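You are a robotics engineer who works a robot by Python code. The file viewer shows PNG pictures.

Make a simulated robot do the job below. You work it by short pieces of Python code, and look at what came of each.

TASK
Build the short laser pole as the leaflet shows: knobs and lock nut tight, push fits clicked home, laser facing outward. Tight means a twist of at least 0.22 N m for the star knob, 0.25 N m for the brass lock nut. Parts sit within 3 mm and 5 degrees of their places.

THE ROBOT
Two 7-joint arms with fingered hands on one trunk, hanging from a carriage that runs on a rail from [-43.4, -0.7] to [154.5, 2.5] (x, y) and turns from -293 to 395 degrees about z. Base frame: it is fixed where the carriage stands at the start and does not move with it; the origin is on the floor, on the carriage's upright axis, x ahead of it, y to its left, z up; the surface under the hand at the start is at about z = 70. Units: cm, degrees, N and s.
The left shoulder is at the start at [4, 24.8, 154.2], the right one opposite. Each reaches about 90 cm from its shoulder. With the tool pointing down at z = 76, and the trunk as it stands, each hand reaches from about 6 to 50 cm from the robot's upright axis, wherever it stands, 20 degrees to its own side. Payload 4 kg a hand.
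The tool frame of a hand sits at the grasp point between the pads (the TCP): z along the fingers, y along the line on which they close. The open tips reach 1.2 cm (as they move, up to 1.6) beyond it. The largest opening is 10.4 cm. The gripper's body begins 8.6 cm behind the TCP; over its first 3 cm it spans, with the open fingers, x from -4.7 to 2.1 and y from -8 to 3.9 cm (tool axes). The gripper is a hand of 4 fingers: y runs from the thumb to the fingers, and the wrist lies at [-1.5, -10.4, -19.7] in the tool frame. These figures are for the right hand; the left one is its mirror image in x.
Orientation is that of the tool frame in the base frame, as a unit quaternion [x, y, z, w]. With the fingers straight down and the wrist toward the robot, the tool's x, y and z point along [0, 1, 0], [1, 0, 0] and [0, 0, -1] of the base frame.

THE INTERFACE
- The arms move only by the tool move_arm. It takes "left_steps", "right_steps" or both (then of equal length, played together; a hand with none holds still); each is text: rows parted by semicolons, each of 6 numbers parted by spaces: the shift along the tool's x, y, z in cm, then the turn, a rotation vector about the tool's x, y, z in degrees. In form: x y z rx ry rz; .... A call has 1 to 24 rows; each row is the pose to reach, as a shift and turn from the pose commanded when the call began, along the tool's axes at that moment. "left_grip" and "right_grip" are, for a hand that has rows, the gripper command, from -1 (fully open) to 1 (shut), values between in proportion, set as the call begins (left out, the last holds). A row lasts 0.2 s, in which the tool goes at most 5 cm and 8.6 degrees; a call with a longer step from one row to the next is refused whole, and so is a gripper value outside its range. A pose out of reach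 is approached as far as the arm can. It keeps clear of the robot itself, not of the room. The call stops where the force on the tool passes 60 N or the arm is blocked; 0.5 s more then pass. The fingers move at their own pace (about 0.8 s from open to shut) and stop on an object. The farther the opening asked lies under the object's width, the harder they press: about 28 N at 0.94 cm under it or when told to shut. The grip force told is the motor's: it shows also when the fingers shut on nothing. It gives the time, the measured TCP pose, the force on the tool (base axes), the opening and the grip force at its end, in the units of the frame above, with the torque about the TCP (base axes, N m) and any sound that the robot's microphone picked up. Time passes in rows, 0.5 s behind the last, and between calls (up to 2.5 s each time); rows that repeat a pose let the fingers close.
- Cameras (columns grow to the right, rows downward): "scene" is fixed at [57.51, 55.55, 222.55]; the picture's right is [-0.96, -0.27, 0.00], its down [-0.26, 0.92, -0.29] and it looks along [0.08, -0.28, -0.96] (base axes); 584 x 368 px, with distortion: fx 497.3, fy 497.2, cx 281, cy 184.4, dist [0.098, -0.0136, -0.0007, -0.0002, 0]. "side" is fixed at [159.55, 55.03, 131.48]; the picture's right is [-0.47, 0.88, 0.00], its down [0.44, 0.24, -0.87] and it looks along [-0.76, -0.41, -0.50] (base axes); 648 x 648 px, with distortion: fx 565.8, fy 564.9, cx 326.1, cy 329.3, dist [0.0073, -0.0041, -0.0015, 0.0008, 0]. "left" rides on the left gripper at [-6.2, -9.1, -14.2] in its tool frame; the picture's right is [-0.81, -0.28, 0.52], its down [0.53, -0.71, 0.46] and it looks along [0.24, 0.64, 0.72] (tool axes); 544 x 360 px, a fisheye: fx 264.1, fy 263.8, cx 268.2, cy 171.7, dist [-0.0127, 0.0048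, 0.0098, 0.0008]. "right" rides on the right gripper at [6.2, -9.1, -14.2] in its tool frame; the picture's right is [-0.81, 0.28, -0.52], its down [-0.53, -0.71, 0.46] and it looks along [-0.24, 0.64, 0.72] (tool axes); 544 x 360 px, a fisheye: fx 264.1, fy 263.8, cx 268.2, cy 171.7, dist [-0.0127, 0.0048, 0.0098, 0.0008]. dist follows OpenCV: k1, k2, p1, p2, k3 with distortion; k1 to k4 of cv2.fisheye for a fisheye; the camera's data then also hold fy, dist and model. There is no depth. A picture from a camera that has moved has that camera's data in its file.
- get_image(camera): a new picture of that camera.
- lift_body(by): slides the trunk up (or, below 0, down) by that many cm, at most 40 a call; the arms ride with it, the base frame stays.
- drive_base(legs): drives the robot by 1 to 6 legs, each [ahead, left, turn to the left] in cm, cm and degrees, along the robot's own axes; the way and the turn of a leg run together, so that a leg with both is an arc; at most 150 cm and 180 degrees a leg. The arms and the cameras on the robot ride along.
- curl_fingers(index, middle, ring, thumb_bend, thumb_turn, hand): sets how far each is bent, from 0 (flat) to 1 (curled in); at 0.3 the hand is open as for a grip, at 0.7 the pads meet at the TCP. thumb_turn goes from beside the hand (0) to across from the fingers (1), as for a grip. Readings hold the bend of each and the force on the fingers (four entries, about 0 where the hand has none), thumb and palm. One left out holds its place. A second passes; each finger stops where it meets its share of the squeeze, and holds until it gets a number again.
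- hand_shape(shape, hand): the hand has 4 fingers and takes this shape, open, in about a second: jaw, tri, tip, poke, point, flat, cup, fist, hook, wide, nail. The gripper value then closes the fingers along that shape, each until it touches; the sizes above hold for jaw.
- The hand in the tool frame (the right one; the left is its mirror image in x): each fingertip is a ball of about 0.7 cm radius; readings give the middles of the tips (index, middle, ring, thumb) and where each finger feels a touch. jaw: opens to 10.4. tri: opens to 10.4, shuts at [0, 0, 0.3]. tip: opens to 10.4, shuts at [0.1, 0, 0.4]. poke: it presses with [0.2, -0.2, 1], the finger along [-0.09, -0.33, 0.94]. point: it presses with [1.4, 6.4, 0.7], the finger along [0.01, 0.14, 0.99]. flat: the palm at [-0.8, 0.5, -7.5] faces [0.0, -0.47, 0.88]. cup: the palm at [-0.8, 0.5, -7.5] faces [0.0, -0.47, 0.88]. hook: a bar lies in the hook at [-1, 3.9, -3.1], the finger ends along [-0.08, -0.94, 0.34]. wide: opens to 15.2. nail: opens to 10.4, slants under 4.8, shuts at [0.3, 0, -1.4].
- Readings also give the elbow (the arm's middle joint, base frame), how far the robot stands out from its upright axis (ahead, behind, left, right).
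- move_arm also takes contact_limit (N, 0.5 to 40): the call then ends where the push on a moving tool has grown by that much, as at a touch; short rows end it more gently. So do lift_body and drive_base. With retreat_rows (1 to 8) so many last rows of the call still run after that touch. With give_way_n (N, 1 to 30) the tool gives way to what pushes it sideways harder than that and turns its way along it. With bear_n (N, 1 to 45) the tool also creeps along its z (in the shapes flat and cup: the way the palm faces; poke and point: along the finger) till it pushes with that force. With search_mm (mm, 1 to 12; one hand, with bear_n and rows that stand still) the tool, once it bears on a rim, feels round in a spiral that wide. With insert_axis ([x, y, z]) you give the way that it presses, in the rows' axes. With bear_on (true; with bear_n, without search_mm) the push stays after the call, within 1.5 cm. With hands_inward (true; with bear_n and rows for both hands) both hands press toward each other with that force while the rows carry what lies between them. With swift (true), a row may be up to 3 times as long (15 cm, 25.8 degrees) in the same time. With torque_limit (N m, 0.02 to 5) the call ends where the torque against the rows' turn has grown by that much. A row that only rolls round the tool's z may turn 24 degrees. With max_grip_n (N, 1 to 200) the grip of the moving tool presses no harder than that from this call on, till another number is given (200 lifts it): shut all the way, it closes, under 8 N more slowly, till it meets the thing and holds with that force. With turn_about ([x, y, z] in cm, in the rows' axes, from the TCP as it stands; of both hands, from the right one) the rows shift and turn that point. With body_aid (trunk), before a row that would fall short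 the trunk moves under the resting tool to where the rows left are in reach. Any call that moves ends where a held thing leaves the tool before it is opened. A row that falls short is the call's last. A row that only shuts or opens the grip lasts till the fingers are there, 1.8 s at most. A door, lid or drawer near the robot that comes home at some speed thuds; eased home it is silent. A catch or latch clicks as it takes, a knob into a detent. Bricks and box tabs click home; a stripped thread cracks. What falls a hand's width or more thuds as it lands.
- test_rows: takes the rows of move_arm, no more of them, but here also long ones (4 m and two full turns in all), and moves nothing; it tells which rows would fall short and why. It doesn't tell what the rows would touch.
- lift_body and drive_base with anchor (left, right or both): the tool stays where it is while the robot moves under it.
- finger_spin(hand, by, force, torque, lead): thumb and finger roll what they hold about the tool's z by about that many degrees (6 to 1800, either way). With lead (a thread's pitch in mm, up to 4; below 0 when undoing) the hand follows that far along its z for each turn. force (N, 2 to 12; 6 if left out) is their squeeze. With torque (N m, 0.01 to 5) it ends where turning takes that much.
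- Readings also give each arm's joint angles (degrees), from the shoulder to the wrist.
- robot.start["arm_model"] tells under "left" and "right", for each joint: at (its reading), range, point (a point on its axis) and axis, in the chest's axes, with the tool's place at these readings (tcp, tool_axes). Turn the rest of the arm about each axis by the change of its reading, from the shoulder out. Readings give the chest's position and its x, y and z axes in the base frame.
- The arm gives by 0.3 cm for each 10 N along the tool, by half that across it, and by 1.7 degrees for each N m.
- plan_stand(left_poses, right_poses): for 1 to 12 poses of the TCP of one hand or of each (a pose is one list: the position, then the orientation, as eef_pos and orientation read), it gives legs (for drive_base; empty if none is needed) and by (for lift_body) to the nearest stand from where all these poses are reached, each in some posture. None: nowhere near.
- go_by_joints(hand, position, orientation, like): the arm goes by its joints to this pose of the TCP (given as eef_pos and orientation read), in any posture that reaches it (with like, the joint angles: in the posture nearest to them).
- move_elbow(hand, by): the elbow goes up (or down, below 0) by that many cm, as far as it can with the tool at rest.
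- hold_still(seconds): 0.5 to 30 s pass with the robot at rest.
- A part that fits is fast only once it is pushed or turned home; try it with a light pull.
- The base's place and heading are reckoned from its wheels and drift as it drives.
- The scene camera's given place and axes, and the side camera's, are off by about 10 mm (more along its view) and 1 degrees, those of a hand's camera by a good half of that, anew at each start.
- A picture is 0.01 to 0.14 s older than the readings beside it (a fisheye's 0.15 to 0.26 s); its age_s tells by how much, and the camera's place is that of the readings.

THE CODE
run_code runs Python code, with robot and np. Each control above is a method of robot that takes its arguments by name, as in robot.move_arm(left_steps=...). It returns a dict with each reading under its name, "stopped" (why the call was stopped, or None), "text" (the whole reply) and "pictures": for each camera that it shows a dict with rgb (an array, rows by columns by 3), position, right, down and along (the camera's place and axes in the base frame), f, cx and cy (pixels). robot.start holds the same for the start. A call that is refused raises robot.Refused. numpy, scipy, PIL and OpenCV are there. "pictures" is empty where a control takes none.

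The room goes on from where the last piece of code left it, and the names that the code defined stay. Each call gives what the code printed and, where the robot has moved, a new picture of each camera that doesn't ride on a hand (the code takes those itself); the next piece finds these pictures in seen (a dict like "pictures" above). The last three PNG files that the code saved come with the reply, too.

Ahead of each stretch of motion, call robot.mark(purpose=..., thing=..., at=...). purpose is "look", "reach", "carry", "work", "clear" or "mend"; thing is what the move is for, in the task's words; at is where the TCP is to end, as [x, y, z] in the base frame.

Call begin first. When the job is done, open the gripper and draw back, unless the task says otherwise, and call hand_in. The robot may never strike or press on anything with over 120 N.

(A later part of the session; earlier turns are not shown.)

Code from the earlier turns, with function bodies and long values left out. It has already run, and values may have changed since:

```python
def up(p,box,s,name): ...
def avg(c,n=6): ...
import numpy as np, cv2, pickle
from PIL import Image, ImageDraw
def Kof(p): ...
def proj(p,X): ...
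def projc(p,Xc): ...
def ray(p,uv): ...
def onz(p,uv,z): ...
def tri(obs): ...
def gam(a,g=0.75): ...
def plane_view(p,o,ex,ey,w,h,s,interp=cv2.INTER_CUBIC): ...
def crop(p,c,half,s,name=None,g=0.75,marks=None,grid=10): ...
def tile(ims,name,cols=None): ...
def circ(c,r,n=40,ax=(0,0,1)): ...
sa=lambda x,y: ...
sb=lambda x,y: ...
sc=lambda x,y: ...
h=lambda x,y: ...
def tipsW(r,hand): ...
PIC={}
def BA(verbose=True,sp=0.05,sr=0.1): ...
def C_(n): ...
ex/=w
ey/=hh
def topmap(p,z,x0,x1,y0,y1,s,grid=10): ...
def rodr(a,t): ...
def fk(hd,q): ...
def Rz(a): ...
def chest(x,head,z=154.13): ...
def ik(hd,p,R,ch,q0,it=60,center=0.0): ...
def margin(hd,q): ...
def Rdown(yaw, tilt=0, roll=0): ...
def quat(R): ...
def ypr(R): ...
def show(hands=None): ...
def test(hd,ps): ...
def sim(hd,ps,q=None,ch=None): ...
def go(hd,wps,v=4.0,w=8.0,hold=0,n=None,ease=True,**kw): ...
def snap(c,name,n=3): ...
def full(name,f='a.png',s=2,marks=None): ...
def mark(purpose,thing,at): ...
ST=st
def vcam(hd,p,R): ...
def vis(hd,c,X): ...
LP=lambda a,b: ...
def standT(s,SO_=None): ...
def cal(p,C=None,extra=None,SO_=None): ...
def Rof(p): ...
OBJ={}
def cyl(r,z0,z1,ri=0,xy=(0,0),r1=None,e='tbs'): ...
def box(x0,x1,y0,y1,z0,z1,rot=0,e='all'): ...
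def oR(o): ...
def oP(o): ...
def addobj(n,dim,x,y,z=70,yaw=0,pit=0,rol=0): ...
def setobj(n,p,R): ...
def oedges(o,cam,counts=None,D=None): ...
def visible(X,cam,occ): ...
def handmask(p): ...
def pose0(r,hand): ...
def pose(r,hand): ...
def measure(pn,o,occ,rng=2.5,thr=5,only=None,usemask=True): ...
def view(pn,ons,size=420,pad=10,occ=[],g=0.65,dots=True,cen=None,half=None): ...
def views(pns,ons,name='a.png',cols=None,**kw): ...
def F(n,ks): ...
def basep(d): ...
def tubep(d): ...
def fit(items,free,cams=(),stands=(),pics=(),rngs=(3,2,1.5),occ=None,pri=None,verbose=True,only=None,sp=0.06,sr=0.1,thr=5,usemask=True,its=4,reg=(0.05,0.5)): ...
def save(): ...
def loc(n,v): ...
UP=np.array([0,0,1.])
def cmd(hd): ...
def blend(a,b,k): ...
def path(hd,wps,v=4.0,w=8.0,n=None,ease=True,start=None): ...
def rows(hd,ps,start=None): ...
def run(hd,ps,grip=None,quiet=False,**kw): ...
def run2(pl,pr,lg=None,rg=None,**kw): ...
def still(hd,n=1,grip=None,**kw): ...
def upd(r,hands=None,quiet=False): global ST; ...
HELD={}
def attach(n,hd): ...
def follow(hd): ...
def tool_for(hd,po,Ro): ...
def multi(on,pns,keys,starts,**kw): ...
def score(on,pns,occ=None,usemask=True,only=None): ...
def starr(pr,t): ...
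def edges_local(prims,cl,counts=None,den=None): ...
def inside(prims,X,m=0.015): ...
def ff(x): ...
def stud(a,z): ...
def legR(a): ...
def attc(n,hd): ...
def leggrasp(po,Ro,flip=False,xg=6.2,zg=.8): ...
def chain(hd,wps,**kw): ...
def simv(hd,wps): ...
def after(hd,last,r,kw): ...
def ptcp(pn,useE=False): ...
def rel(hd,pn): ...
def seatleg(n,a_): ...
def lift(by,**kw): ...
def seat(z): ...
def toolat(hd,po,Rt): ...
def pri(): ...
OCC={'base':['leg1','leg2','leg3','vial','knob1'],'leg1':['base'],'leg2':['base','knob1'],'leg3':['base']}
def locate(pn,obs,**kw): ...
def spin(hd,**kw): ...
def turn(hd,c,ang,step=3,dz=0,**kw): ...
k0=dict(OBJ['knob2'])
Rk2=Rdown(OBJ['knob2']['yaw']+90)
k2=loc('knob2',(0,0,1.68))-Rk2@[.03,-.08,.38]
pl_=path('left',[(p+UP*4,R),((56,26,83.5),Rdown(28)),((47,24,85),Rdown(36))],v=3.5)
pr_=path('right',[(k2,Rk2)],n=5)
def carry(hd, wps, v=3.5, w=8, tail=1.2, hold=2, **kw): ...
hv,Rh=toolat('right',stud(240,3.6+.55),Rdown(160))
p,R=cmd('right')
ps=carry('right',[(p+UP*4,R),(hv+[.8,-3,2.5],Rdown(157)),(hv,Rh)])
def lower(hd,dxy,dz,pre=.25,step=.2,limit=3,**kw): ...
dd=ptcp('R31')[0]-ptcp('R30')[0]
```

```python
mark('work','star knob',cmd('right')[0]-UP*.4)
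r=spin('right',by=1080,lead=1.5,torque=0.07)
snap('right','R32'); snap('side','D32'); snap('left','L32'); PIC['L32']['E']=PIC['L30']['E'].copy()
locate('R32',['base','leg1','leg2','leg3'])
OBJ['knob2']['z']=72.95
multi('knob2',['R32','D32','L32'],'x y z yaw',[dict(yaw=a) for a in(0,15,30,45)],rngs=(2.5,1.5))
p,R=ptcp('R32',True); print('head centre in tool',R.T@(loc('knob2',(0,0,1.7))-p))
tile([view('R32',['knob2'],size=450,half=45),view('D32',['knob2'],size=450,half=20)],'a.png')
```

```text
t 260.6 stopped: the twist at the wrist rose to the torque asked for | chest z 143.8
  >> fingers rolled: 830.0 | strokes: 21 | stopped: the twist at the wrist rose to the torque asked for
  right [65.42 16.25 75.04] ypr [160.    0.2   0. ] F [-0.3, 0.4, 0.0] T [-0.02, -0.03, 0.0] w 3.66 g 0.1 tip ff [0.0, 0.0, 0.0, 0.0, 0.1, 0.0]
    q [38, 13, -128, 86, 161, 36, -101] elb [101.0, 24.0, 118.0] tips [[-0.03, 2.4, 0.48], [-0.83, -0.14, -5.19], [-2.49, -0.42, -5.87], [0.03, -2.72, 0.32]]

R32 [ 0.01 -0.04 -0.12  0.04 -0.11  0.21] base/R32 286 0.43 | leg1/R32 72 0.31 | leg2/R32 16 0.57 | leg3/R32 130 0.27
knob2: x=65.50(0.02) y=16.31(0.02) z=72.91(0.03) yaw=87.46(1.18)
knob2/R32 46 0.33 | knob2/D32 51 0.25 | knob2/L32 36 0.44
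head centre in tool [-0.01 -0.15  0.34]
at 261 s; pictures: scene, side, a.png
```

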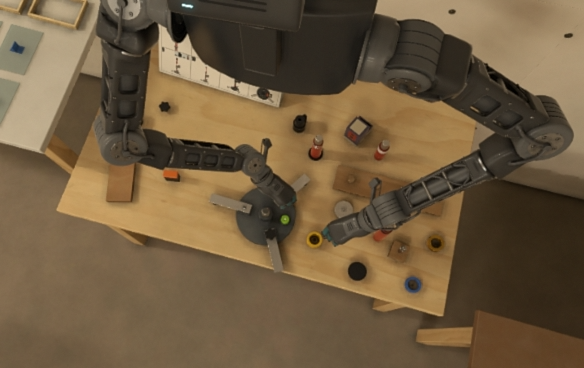

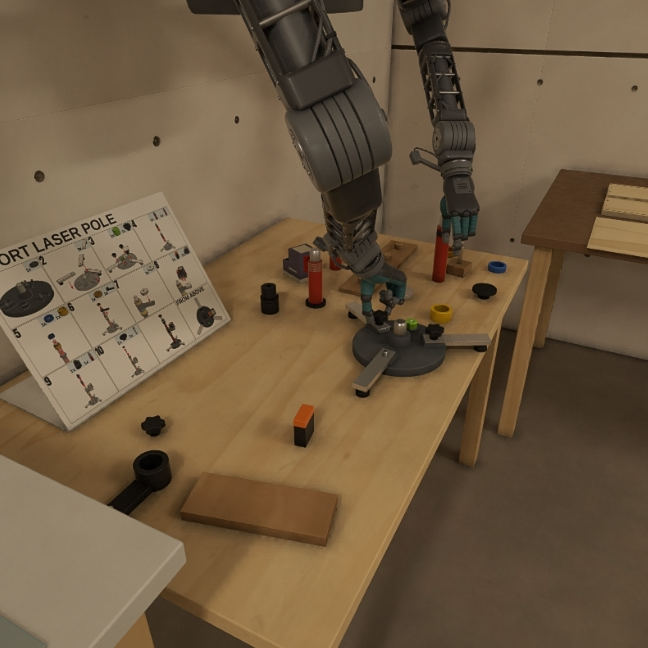

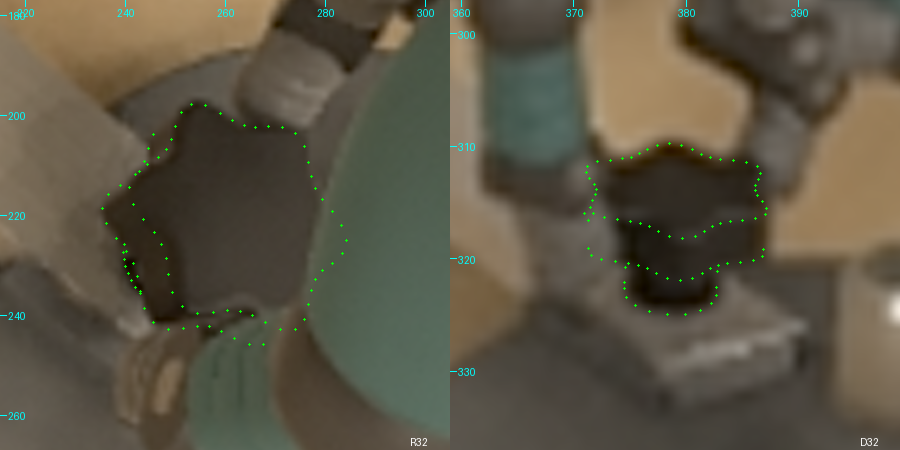

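```python
def tighten_setup(hd,n,near,pn):
    y0=OBJ[n]['yaw']+30; y=y0+60*np.round((near-y0)/60); Rk=Rdown(y)
    k=loc(n,(0,0,1.66))-Rk@[0,-.1,.36]
    rel(hd,pn); go(hd,[(k,Rk)],v=1,w=7,quiet=True); still(hd,1,grip=1,max_grip_n=18)
tighten_setup('right','knob2',175,'R32')
r=turn('right',oP(OBJ['knob2']),60,step=2.5,torque_limit=0.33)
```

```text
t 264.0 stopped: None | chest z 143.9
  >> right joints allow a turn about the tool's z of: [130.0, -30.0]
  right [65.46 16.41 74.97] ypr [177.3  -0.2  -0.1] F [-0.3, 3.2, -0.3] T [0.03, 0.03, -0.1] w 2.72 g 17.9 tip ff [16.0, 0.0, 0.0, 0.0, 15.9, 0.1]
    q [46, 8, -136, 84, 163, 25, -105] elb [98.0, 28.0, 120.0] tips [[0.11, 1.77, 0.37], [-0.89, -0.26, -5.84], [-2.51, -0.51, -6.43], [0.05, -2.23, 0.28]]
     right_mean force [0.11, 0.54, 0.14]
     right_touch [[0.18, 1.43, 0.45], None, None, [0.05, -1.82, 0.31]]
    off target [0.05 0.08 0.03]
t 267.8 stopped: stopped in row 11 (right hand): the torque grew by the amount asked; the commanded pose is now the measured one | chest z 143.88
  >> right joints allow a turn about the tool's z of: [110.0, -50.0] | stopped in row 11 (right hand): the torque grew by the amount asked; the commanded pose is now the measured one
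  right [65.47 16.38 74.96] ypr [154.3   0.   -0.2] F [-0.1, 0.9, -0.5] T [0.0, -0.04, 0.29] w 2.52 g 17.6 tip ff [18.4, 0.0, 0.0, 0.0, 18.0, 0.1]
    q [34, 15, -124, 85, 159, 40, -99] elb [101.0, 23.0, 117.0] tips [[0.11, 1.87, 0.42], [-0.92, -0.29, -5.92], [-2.52, -0.37, -6.59], [-0.15, -2.13, 0.28]]
     right_touch [[-0.01, 1.54, 0.41], None, None, [-0.03, -1.76, 0.27]]
    off target [-0.01 -0.02  0.02]
at 268 s; pictures: scene, side
```

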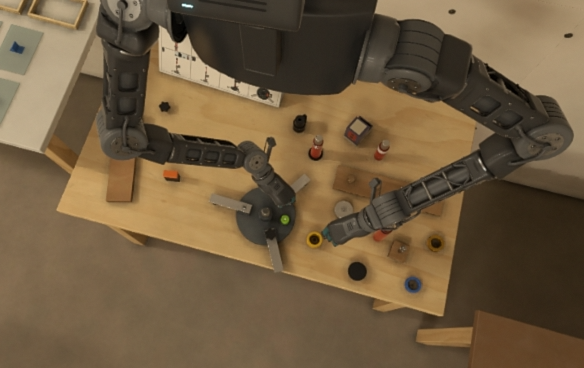

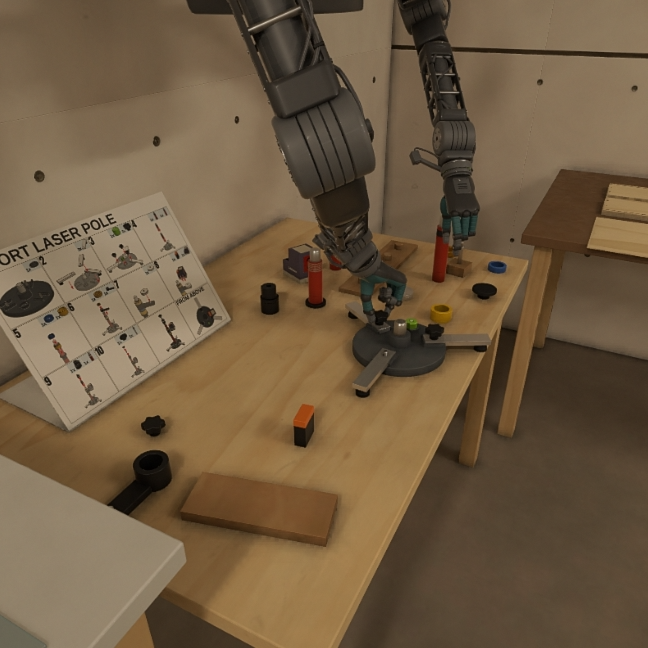

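```python
def nudge(hd,c,angs):
    p,R=cmd(hd); c=np.array([c[0],c[1],p[2]]); return run(hd,[(c+Rz(-a)@(p-c),Rz(-a)@R) for a in angs])
r=nudge('right',oP(OBJ['knob2']),(1.5,3,3,3))
p,R=cmd('right')
for yw in(102.2,162.2):
    Rk3=Rdown(yw); k3=loc('knob3',(0,0,1.68))-Rk3@[.03,-.08,.38]
    ps=carry('right',[(p+UP*5,R),((88,6,81),Rdown((yw+152)/2)),(k3+UP*3,Rk3)],v=4.3); q=sim('right',ps); test('right',ps)
    ps2=path('right',[(stud(0,8),Rdown(140))],start=ps[-1]); sim('right',ps2,q)
```

```text
t 269.3 stopped: None | chest z 143.87
  >> right joints allow a turn about the tool's z of: [110.0, -50.0]
  right [65.5  16.29 74.77] ypr [151.6  -0.   -0.3] F [-0.5, 0.0, 0.3] T [0.01, -0.01, 0.4] w 2.56 g 18.4 tip ff [19.9, 0.0, 0.1, 0.1, 18.8, 0.1]
    q [33, 15, -123, 85, 158, 41, -98] elb [102.0, 22.0, 116.0] tips [[0.11, 1.87, 0.42], [-0.92, -0.29, -5.92], [-2.52, -0.37, -6.59], [-0.15, -2.13, 0.28]]
     right_mean force [-0.11, 1.14, -0.18]
     right_touch [[0.04, 1.51, 0.43], None, None, [-0.05, -1.91, 0.32]]
    off target [ 0.03 -0.09 -0.19]
sim err 0.01 margin 3 elbow ymin -2 [-29.  60. -80.  81.  91.  55. -28.] [123.  -2. 127.]
test: every row is in reach
right fingertips at the last pose, as now bent (base frame): [[110.2, -1.8, 74.9], [111.6, -3.7, 81.2], [113.2, -3.5, 81.9], [111.2, -5.7, 75.0]]
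sim err 0.01 margin 6 elbow ymin -1 [  18.   38.  -96.   99.  158.   36. -115.] [114.  15. 118.]
sim err 0.00 margin 2 elbow ymin 3 [-15.  67. -87.  80.  42.  33. -30.] [125.   3. 129.]
test: every row is in reach
right fingertips at the last pose, as now bent (base frame): [[108.8, -3.1, 74.9], [111.1, -2.8, 81.2], [111.7, -1.4, 81.9], [112.7, -4.2, 75.0]]
sim err 0.01 margin 21 elbow ymin -12 [-33.  11. -27.  99.  13. -31. -30.] [102.  -9. 115.]
at 269 s; pictures: scene, side
```

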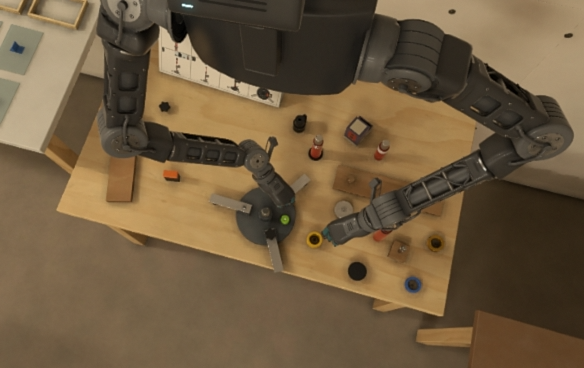

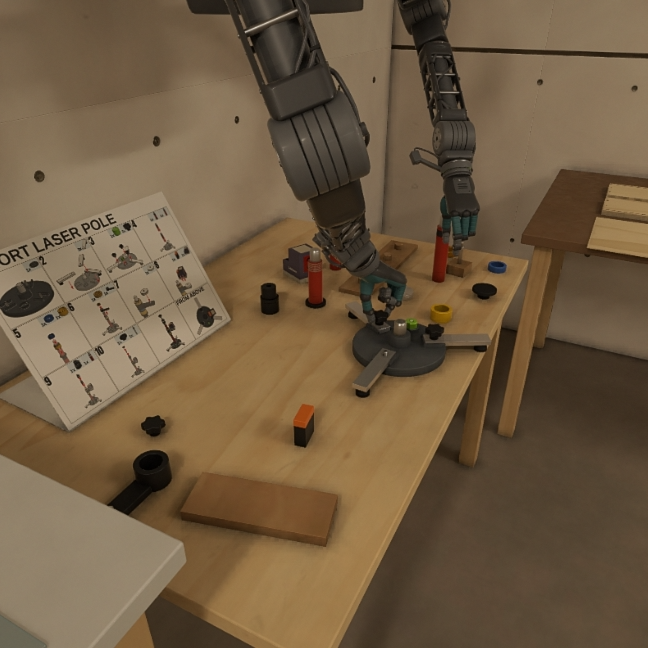

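```python
mark('clear','star knob',p+UP*4); run('right',[(p,R)],grip=-0.02,quiet=True)
mark('reach','star knob',k3); run('right',ps)
snap('right','R33',6); snap('side','D33'); snap('left','L33'); PIC['L33']['E']=PIC['L30']['E'].copy()
fit([('knob2',['L33','D33'])],F('knob2','x y z yaw'),rngs=(2.5,1.5))
multi('knob3',['R33'],'x y yaw',[dict(yaw=0),dict(yaw=10),dict(yaw=-10)],rngs=(4,2))
full('R33',marks=[proj(C_('R33'),oedges(OBJ['knob3'],C_('R33'))[0])])
```

```text
t 274.4 stopped: None | chest z 143.88
  >> right joints allow a turn about the tool's z of: [220.0, -60.0]
  right [110.62  -3.56  75.41] ypr [161.8   0.    0. ] F [0.2, 0.2, -0.1] T [0.02, -0.01, -0.02] w 5.31 g 0.0 tip ff [0.0, 0.1, 0.0, 0.0, 0.0, 0.1]
    q [10, 64, -123, 80, 64, 42, -41] elb [124.0, 8.0, 127.0] tips [[0.0, 3.3, 0.38], [-0.97, -0.38, -4.74], [-2.51, -0.68, -5.62], [-0.01, -3.52, 0.3]]
    off target [-0.18 -0.45  0.19]
knob2: x=65.47(0.03) y=16.38(0.02) z=72.96(0.03) yaw=78.69(1.88)
knob2/L33 74 0.51 | knob2/D33 80 0.20
knob3: x=110.97(0.02) y=-3.29(0.02) yaw=12.32(1.02)
knob3/R33 57 0.22
at 274 s; pictures: scene, side, a.png
```

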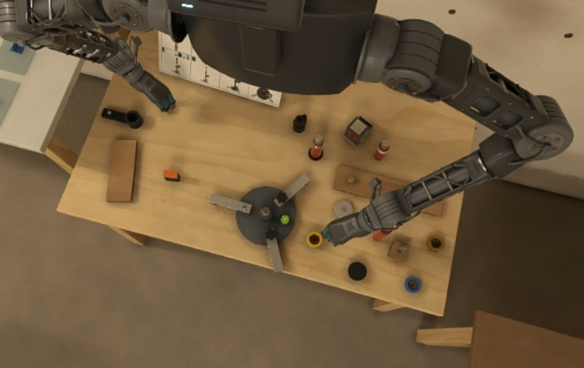

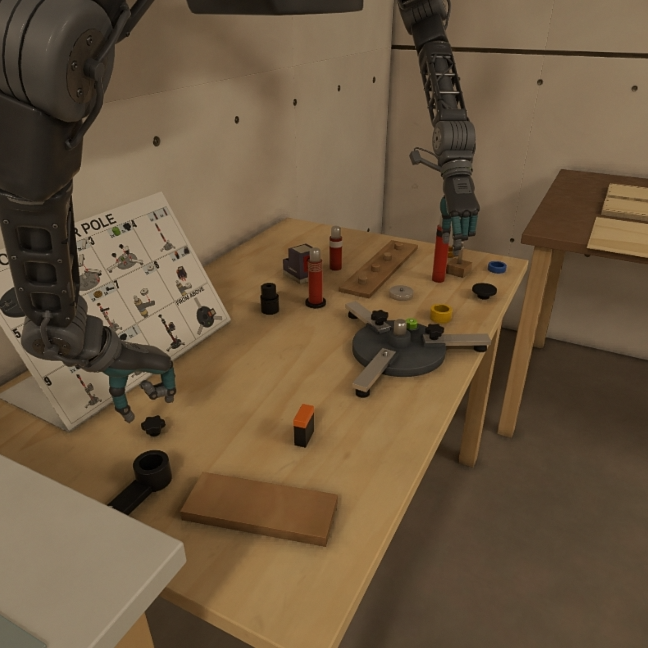

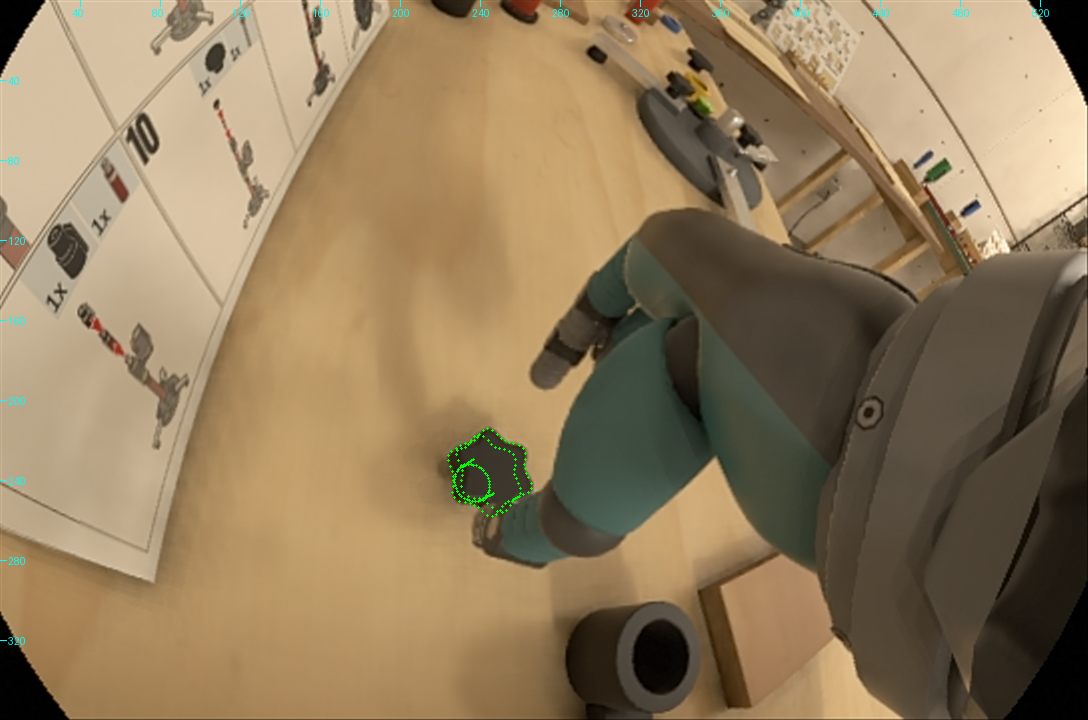

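```python
ims=[Image.fromarray(gam(plane_view(C_('R33'),LP(150,690),ex,ey,7.5,9.5,90),.8)),Image.fromarray(gam(plane_view(C_('R2'),LP(820,700),ex,ey,6.5,9.5,90),.6))]
tile(ims,'b.png')
rel('right','R33'); Rk3=Rdown(OBJ['knob3']['yaw']+150); k3=loc('knob3',(0,0,1.68))-Rk3@[.03,-.08,.38]
go('right',[(k3,Rk3)],n=4,quiet=True)
still('right',1,grip=1,max_grip_n=8)
snap('right','R34'); snap('side','D34')
fit([('knob3',['R34'])],F('knob3','x y yaw'),rngs=(2.5,1.5))
rel('right','R34'); attc('knob3','right'); print(HELD['right'][1])
hv,Rh=toolat('right',stud(0,3.6+.55),Rdown(135)); p,R=cmd('right')
ps=carry('right',[(p+UP*4.5+[-.5,.5,0],R),((93,9,80),Rdown(148)),(hv+[2,-1.5,2.6],Rdown(137)),(hv,Rh)],v=4.2); sim('right',ps); test('right',ps)
```

```text
t 277.2 stopped: None | chest z 143.88
  >> right joints allow a turn about the tool's z of: [230.0, -60.0]
  right [110.92  -3.25  72.29] ypr [161.8   0.    0. ] F [0.0, 0.2, 0.8] T [0.0, -0.02, 0.01] w 2.83 g 8.4 tip ff [7.0, 0.0, 0.1, 0.0, 7.0, 0.1]
    q [8, 59, -122, 71, 63, 44, -36] elb [123.0, 8.0, 125.0] tips [[0.16, 1.85, 0.37], [-0.95, -0.37, -4.99], [-2.49, -0.65, -5.82], [0.05, -2.46, 0.35]]
     right_mean force [-0.18, 0.2, -0.01]
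     right_touch [[0.08, 1.32, 0.48], None, None, [0.04, -1.81, 0.35]]
    off target [ 0.02 -0.01  0.04]
knob3: x=111.02(0.03) y=-3.40(0.02) yaw=7.75(1.82)
knob3/R34 36 0.49
[ 0.   -0.29  2.15]
sim err 0.00 margin 8 elbow ymin 4 [  17.   36.  -95.   95.  154.   38. -108.] [113.  14. 117.]
test: every row is in reach
right fingertips at the last pose, as now bent (base frame): [[74.4, 23.7, 76.0], [76.6, 22.8, 81.4], [78.0, 23.8, 82.2], [77.4, 20.8, 76.1]]
at 277 s; pictures: scene, side, b.png
```

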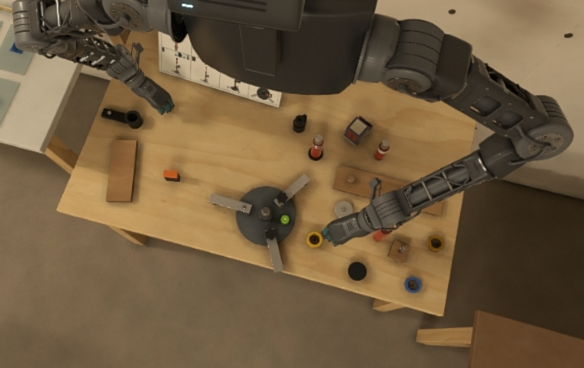

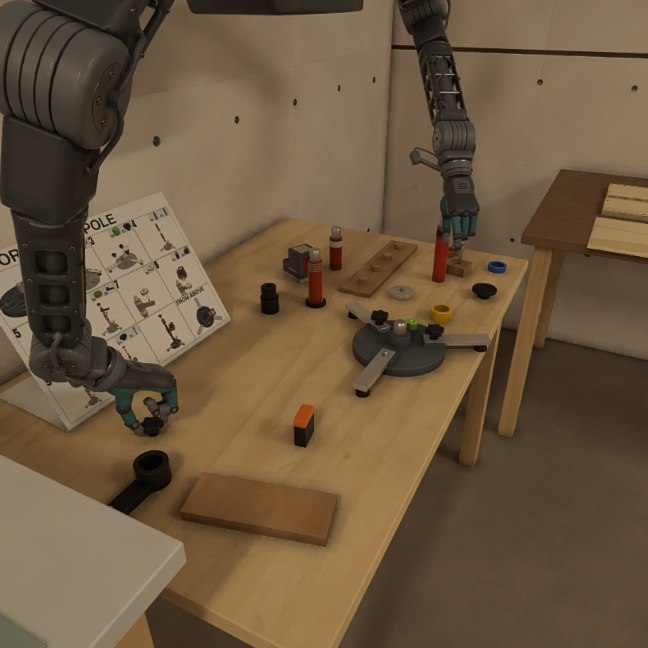

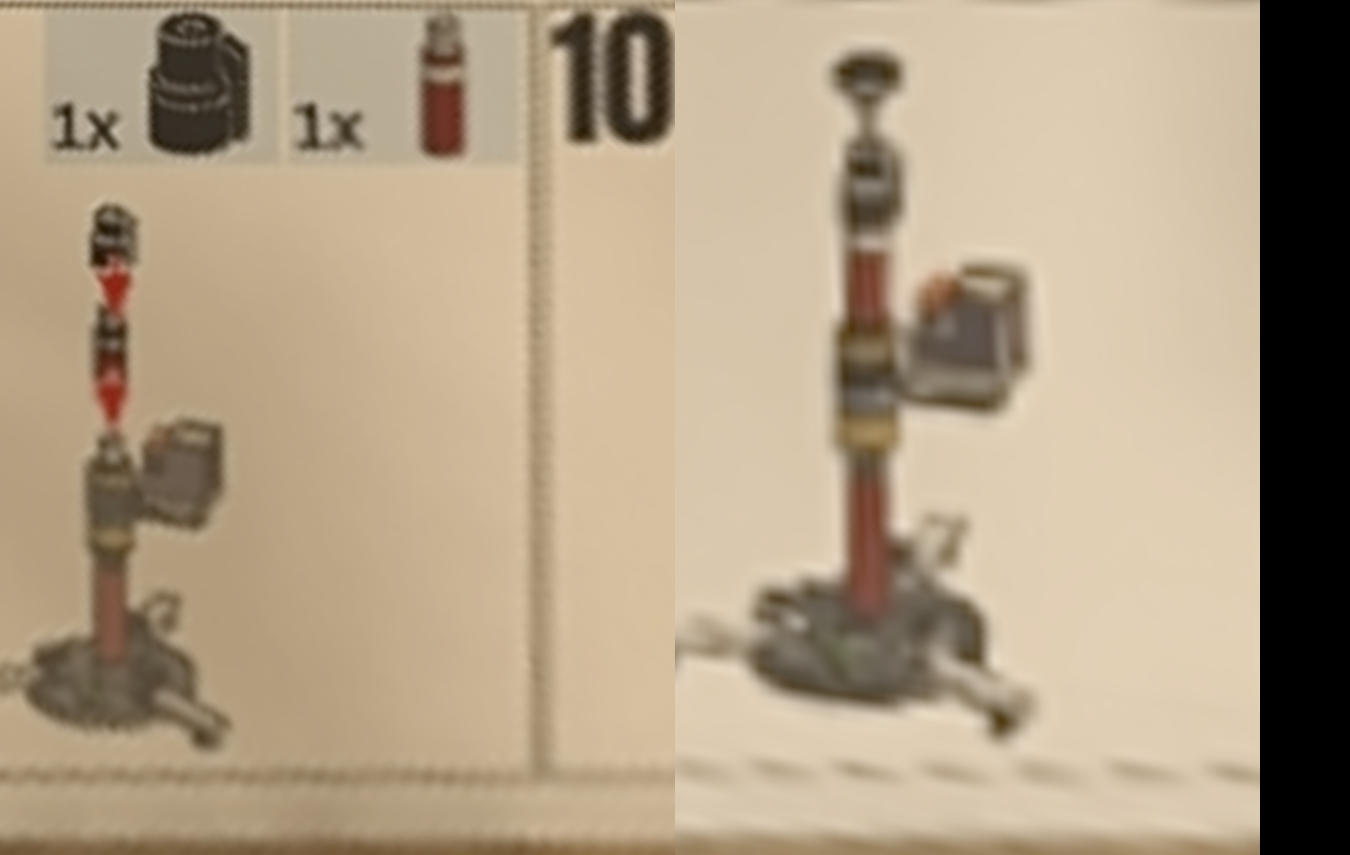

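```python
mark('carry','star knob',hv); run('right',ps); follow('right')
snap('right','R35'); snap('left','L35'); snap('side','D35'); PIC['L35']['E']=PIC['L30']['E'].copy()
OCC['base']+=['knob3']; OCC['leg1']=['base','knob3']
locate('R35',['base','leg1','leg2','leg3','knob2']); locate('L35',['base','leg1','leg2','leg3','knob1'])
fit([('knob3',['R35','L35','D35'])],F('knob3','x y z yaw pit rol'),rngs=(2.5,1.5))
print('knob - stud',oP(OBJ['knob3'])-stud(0,3.6), 'head',loc('knob3',(0,0,1.7))-stud(0,3.6),'tcp - cmd',ptcp('R35',True)[0]-ps[-1][0])
tile([view(n,['knob3','leg1'],size=460,occ=['knob3'],half=hf,cen=stud(0,4.5)) for n,hf in(('R35',50),('L35',30),('D35',20))],'a.png')
```

```text
t 280.6 stopped: None | chest z 143.87
  >> right joints allow a turn about the tool's z of: [160.0, -250.0]
  right [75.7  22.28 76.22] ypr [134.8   0.    0. ] F [0.2, 0.0, 0.5] T [0.0, -0.02, -0.01] w 2.78 g 7.7 tip ff [7.1, 0.1, 0.0, 0.1, 6.9, 0.0]
    q [23, 35, -104, 95, 153, 40, -100] elb [112.0, 17.0, 117.0] tips [[0.16, 1.85, 0.37], [-0.76, -0.28, -5.93], [-2.52, -0.48, -6.48], [0.05, -2.46, 0.35]]
     right_touch [[0.09, 1.43, 0.37], None, None, [-0.03, -1.72, 0.32]]
    off target [ 0.11 -0.04 -0.25]

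R35 [ 0.01  0.06 -0.05  0.05 -0.02  0.21] base/R35 602 0.44 | leg1/R35 189 0.23 | leg2/R35 181 0.62 | leg3/R35 193 0.18 | knob2/R35 69 0.71

L35 [-0.01 -0.01  0.07 -0.1  -0.11  0.04] base/L35 502 0.33 | leg1/L35 101 0.31 | leg2/L35 180 0.33 | leg3/L35 208 0.17 | knob1/L35 83 0.49
knob3: x=75.69(0.04) y=22.13(0.04) z=74.21(0.03) yaw=-18.16(1.60) pit=2.08(1.23) rol=-2.15(0.93)
knob3/R35 33 0.45 | knob3/L35 50 0.31 | knob3/D35 49 0.28
knob - stud [-0.1   0.02  0.45] head [-0.02  0.06  2.15] tcp - cmd [-0.04  0.12 -0.18]
at 281 s; pictures: scene, side, a.png
```

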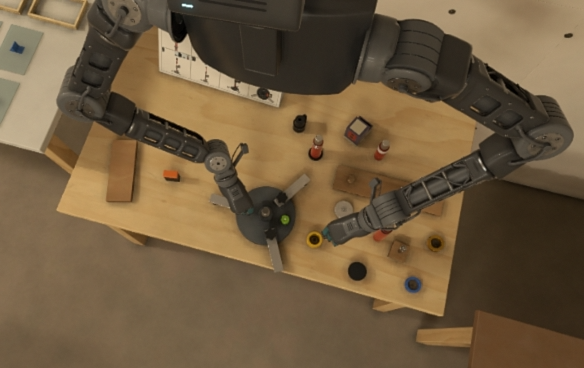

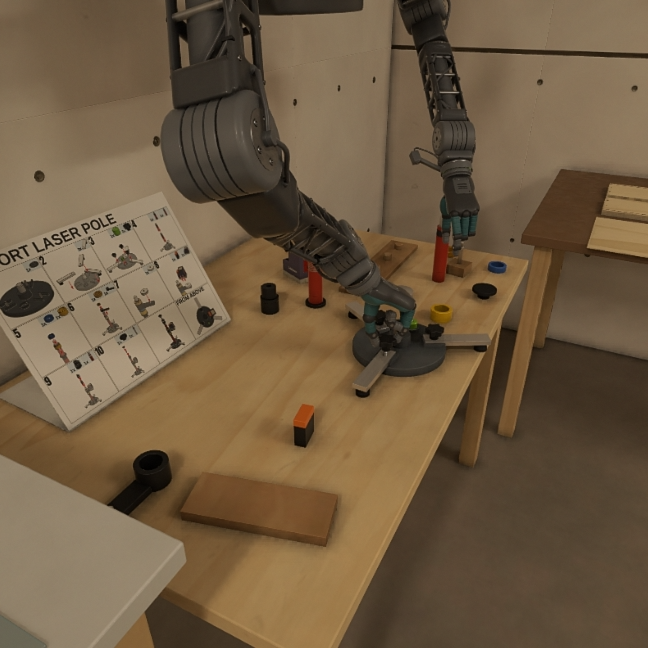

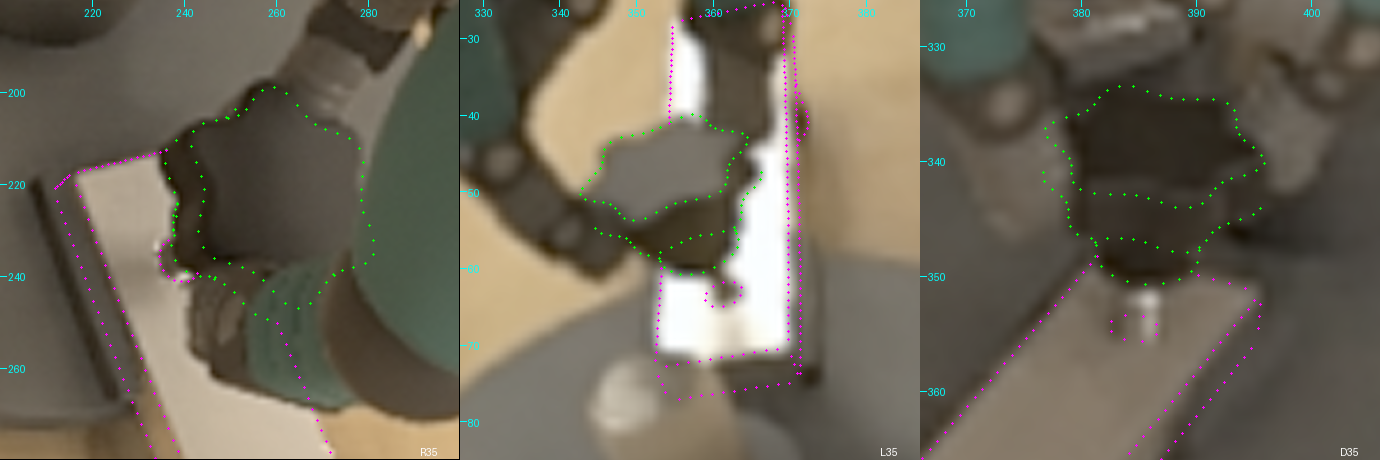

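```python
lower('right',(.06,-.03),1.25)
snap('right','R36'); snap('side','D36')
dd=ptcp('R36')[0]-ptcp('R35')[0]; setobj('knob3',oP(OBJ['knob3'])+dd,Rz(OBJ['knob3']['yaw']))
locate('R36',['base','leg1','leg3']); fit([('knob3',['R36','D36'])],F('knob3','x y z yaw'),rngs=(2.5,1.5))
e=oP(OBJ['knob3'])-stud(0,3.6); print('knob - stud',e)
if e[2]<-.35:
    mark('work','star knob',cmd('right')[0]-UP*.4)
    r=spin('right',by=1080,lead=1.5,torque=0.07)
    snap('right','R37'); snap('side','D37'); snap('left','L37'); PIC['L37']['E']=PIC['L35']['E'].copy()
    locate('R37',['base','leg1','leg3'])
    OBJ['knob3']['z']=72.95
    multi('knob3',['R37','D37','L37'],'x y z yaw',[dict(yaw=a) for a in(0,15,30,45)],rngs=(2.5,1.5))
    tile([view('R37',['knob3'],size=450,half=45),view('D37',['knob3'],size=450,half=20)],'a.png')
```

```text
t 282.6 stopped: stopped in row 7 (right hand): the force on the tool changed by as much as was asked; the commanded pose now lies on the row's line, as far along as the tool got | chest z 143.87
  >> right joints allow a turn about the tool's z of: [160.0, -250.0] | stopped in row 7 (right hand): the force on the tool changed by as much as was asked; the commanded pose now lies on the row's line, as far along as the tool got
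  right [75.66 22.3  75.39] ypr [134.8   0.    0.1] F [-0.8, -2.8, 1.4] T [-0.05, -0.01, 0.0] w 2.72 g 8.5 tip ff [6.3, 0.1, 0.1, 0.1, 7.5, 0.0]
    q [22, 34, -104, 93, 152, 39, -100] elb [112.0, 17.0, 117.0] tips [[-0.02, 1.78, 0.36], [-0.76, -0.28, -5.93], [-2.52, -0.48, -6.48], [0.16, -2.42, 0.35]]
     right_touch [[-0.03, 1.26, 0.34], None, None, [0.11, -1.92, 0.37]]
    off target [-0.03  0.03  0.27]
    went [ 0.03 -0.   -0.98]

R36 [ 0.08 -0.06 -0.04  0.05 -0.12  0.14] base/R36 560 0.41 | leg1/R36 176 0.24 | leg3/R36 194 0.27
knob3: x=75.78(0.02) y=22.08(0.02) z=73.29(0.03) yaw=-16.84(1.31)
knob3/R36 40 0.32 | knob3/D36 49 0.14
knob - stud [-0.01 -0.03 -0.47]
t 326.4 stopped: the twist at the wrist rose to the torque asked for | chest z 143.88
  >> fingers rolled: 842.0 | strokes: 22 | stopped: the twist at the wrist rose to the torque asked for
  right [75.76 22.45 75.09] ypr [134.8   0.    0. ] F [-0.7, -0.3, 0.1] T [0.06, 0.01, 0.0] w 3.68 g 0.2 tip ff [0.0, 0.0, 0.0, 0.1, 0.0, 0.0]
    q [22, 34, -103, 92, 152, 39, -99] elb [112.0, 17.0, 117.0] tips [[-0.04, 2.25, 0.4], [-0.81, -0.28, -5.17], [-2.51, -0.55, -5.87], [0.12, -2.82, 0.27]]

R37 [-0.01  0.09 -0.03  0.12 -0.16  0.2 ] base/R37 558 0.43 | leg1/R37 174 0.39 | leg3/R37 197 0.22
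knob3: x=75.80(0.02) y=22.09(0.02) z=72.96(0.02) yaw=-2.38(1.01)
knob3/R37 52 0.36 | knob3/D37 68 0.27 | knob3/L37 73 0.44
at 326 s; pictures: scene, side, a.png
```

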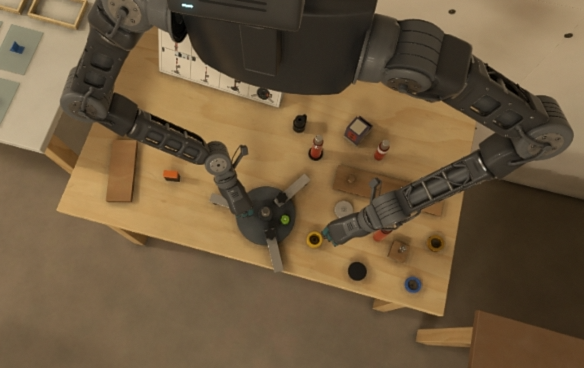

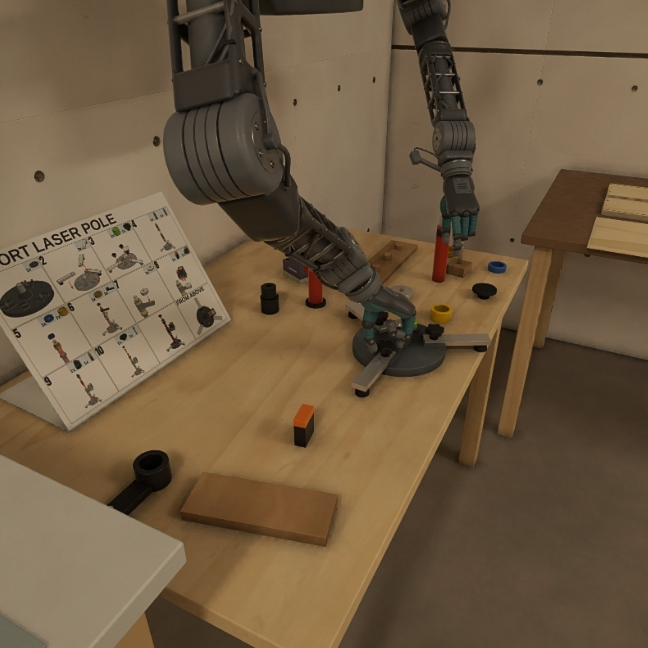

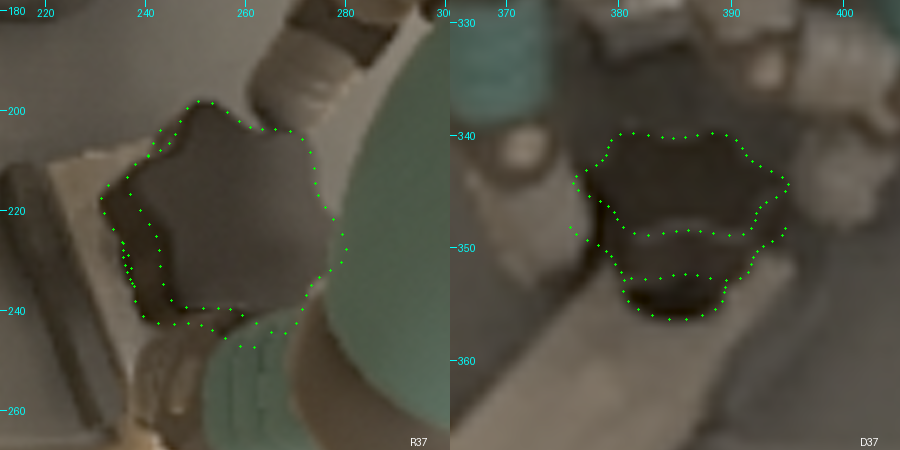

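```python
tighten_setup('right','knob3',145,'R37')
r=turn('right',oP(OBJ['knob3']),60,step=2.5,torque_limit=0.38)
```

```text
t 328.9 stopped: None | chest z 143.87
  >> right joints allow a turn about the tool's z of: [170.0, -230.0]
  right [75.73 22.03 74.99] ypr [147.5  -0.1  -0.1] F [0.4, -1.1, -0.5] T [0.01, 0.0, 0.02] w 2.67 g 17.9 tip ff [15.9, 0.0, 0.1, 0.0, 15.7, 0.0]
    q [28, 34, -109, 91, 154, 31, -106] elb [112.0, 19.0, 118.0] tips [[-0.02, 1.98, 0.4], [-0.8, -0.37, -5.42], [-2.44, -0.6, -6.18], [-0.02, -2.05, 0.35]]
     right_mean force [-0.01, -0.01, 0.12]
     right_touch [[0.01, 1.64, 0.44], None, None, [-0.01, -1.57, 0.32]]
    off target [ 0.   -0.05 -0.  ]
t 333.7 stopped: stopped in row 13 (right hand): the torque grew by the amount asked; the commanded pose is now the measured one | chest z 143.87
  >> right joints allow a turn about the tool's z of: [140.0, -260.0] | stopped in row 13 (right hand): the torque grew by the amount asked; the commanded pose is now the measured one
  right [75.75 22.13 75.03] ypr [119.8   0.2  -0.1] F [-0.2, 0.3, 1.0] T [0.02, 0.03, 0.38] w 2.54 g 17.9 tip ff [19.6, 0.0, 0.1, 0.0, 19.3, 0.0]
    q [16, 32, -98, 91, 148, 49, -90] elb [111.0, 14.0, 115.0] tips [[0.01, 1.89, 0.37], [-0.79, -0.19, -5.88], [-2.51, -0.42, -6.51], [-0.2, -2.12, 0.34]]
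     right_touch [[-0.08, 1.59, 0.41], None, None, [-0.05, -1.65, 0.27]]
    off target [ 0.01 -0.    0.04]
at 334 s; pictures: scene, side
```

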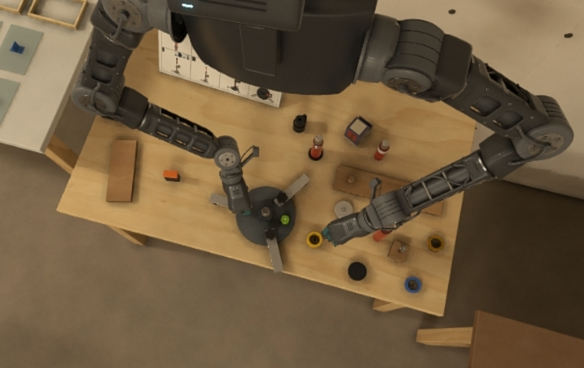

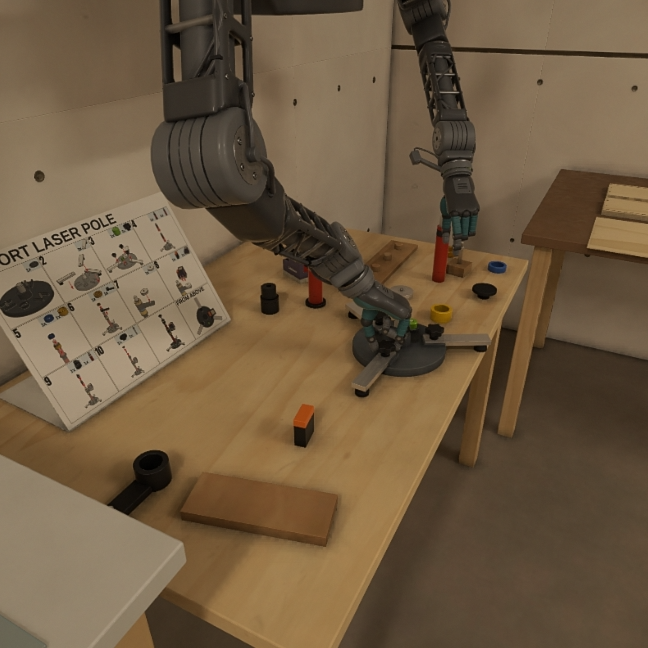

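```python
OBJ['knob3']['yaw']-=15; save()
p,R=cmd('right')
mark('clear','star knob',p+UP*4); run('right',[(p,R)],grip=0.0,quiet=True)
RB=Rdown(150); gB=loc('tubeB',(0,0,12.15))-RB@[.03,-.1,.38]
RA=Rdown(45); gA=loc('tubeA',(0,0,15.4))-RA@[0,-.1,.38]
pr_=carry('right',[(p+UP*5,R),((68,10,86),Rdown(135)),(gB+UP*3,RB)],v=4,tail=1)
p,R=cmd('left')
pl_=carry('left',[((43,22.5,89.5),Rdown(38)),(gA+UP*3,RA)],v=2.5,tail=1)
sim('right',pr_); sim('left',pl_); print(len(pl_),len(pr_))
mark('reach','long tube',gA); run2(pl_,pr_)
snap('right','R38'); snap('left','L38'); snap('side','D38'); snap('scene','S38')
locate('L38',['yellow','disc','base','rack','leg3']); locate('R38',['disc','rack','tubeC'])
for n,pn in(('tubeA','L38'),('tubeB','R38')):
    print(n,oP(OBJ[n])); fit([(n,[pn])],F(n,'x y'),rngs=(4,2,1.5))
tile([view('L38','tubeA',size=560),view('R38','tubeB',size=560)],'a.png')
```

```text
sim err 0.00 margin 11 elbow ymin -1 [ -12.   17.  -94.   99.  140.   55. -132.] [103.  -1. 113.]
sim err 154.51 margin 1 elbow ymin -18 [ -56.   28.   20.  114. -104.   48.  105.] [ 31. -18. 126.]
10 13
t 340.1 stopped: None | chest z 143.79
  >> left joints allow a turn about the tool's z of: [180.0, -40.0] | right joints allow a turn about the tool's z of: [80.0, -20.0]
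  left [34.07 19.28 88.92] ypr [44.3 -0.1 -0. ] F [0.8, 0.5, -0.2] T [0.0, 0.03, -0.01] w 5.31 g 0.1 tip ff [0.0, 0.0, 0.0, 0.0, 0.0, 0.1]
    q [-49, 15, 26, 114, 69, -62, -80] elb [38.0, -17.0, 122.0] tips [[0.01, 3.35, 0.42], [0.88, -0.4, -4.72], [2.46, -0.68, -5.59], [-0.02, -3.37, 0.25]]
  right [58.95 -1.97 85.71] ypr [149.2   0.1   0.4] F [0.8, 0.0, 0.0] T [-0.01, 0.01, -0.01] w 5.25 g 0.2 tip ff [0.0, 0.0, 0.0, 0.0, 0.0, 0.1]
    q [4, 13, -111, 99, 147, 65, -118] elb [101.0, 7.0, 112.0] tips [[-0.02, 3.26, 0.4], [-0.88, -0.37, -4.78], [-2.55, -0.68, -5.58], [-0.02, -3.37, 0.32]]

L38 [-0.   -0.02 -0.06 -0.05  0.13  0.06] yellow/L38 146 0.21 | disc/L38 100 0.12 | base/L38 379 0.25 | rack/L38 125 0.19 | leg3/L38 171 0.16

R38 [ 0.02  0.09  0.04  0.1  -0.02  0.05] disc/R38 42 0.37 | rack/R38 281 0.21 | tubeC/R38 164 0.29
tubeA [34.04 18.75 70.16]
tubeA: x=34.02(0.01) y=18.63(0.02)
tubeA/L38 212 0.27
tubeB [59.43 -2.04 70.17]
tubeB: x=59.46(0.01) y=-2.12(0.01)
tubeB/R38 244 0.38
at 340 s; pictures: scene, side, a.png
```

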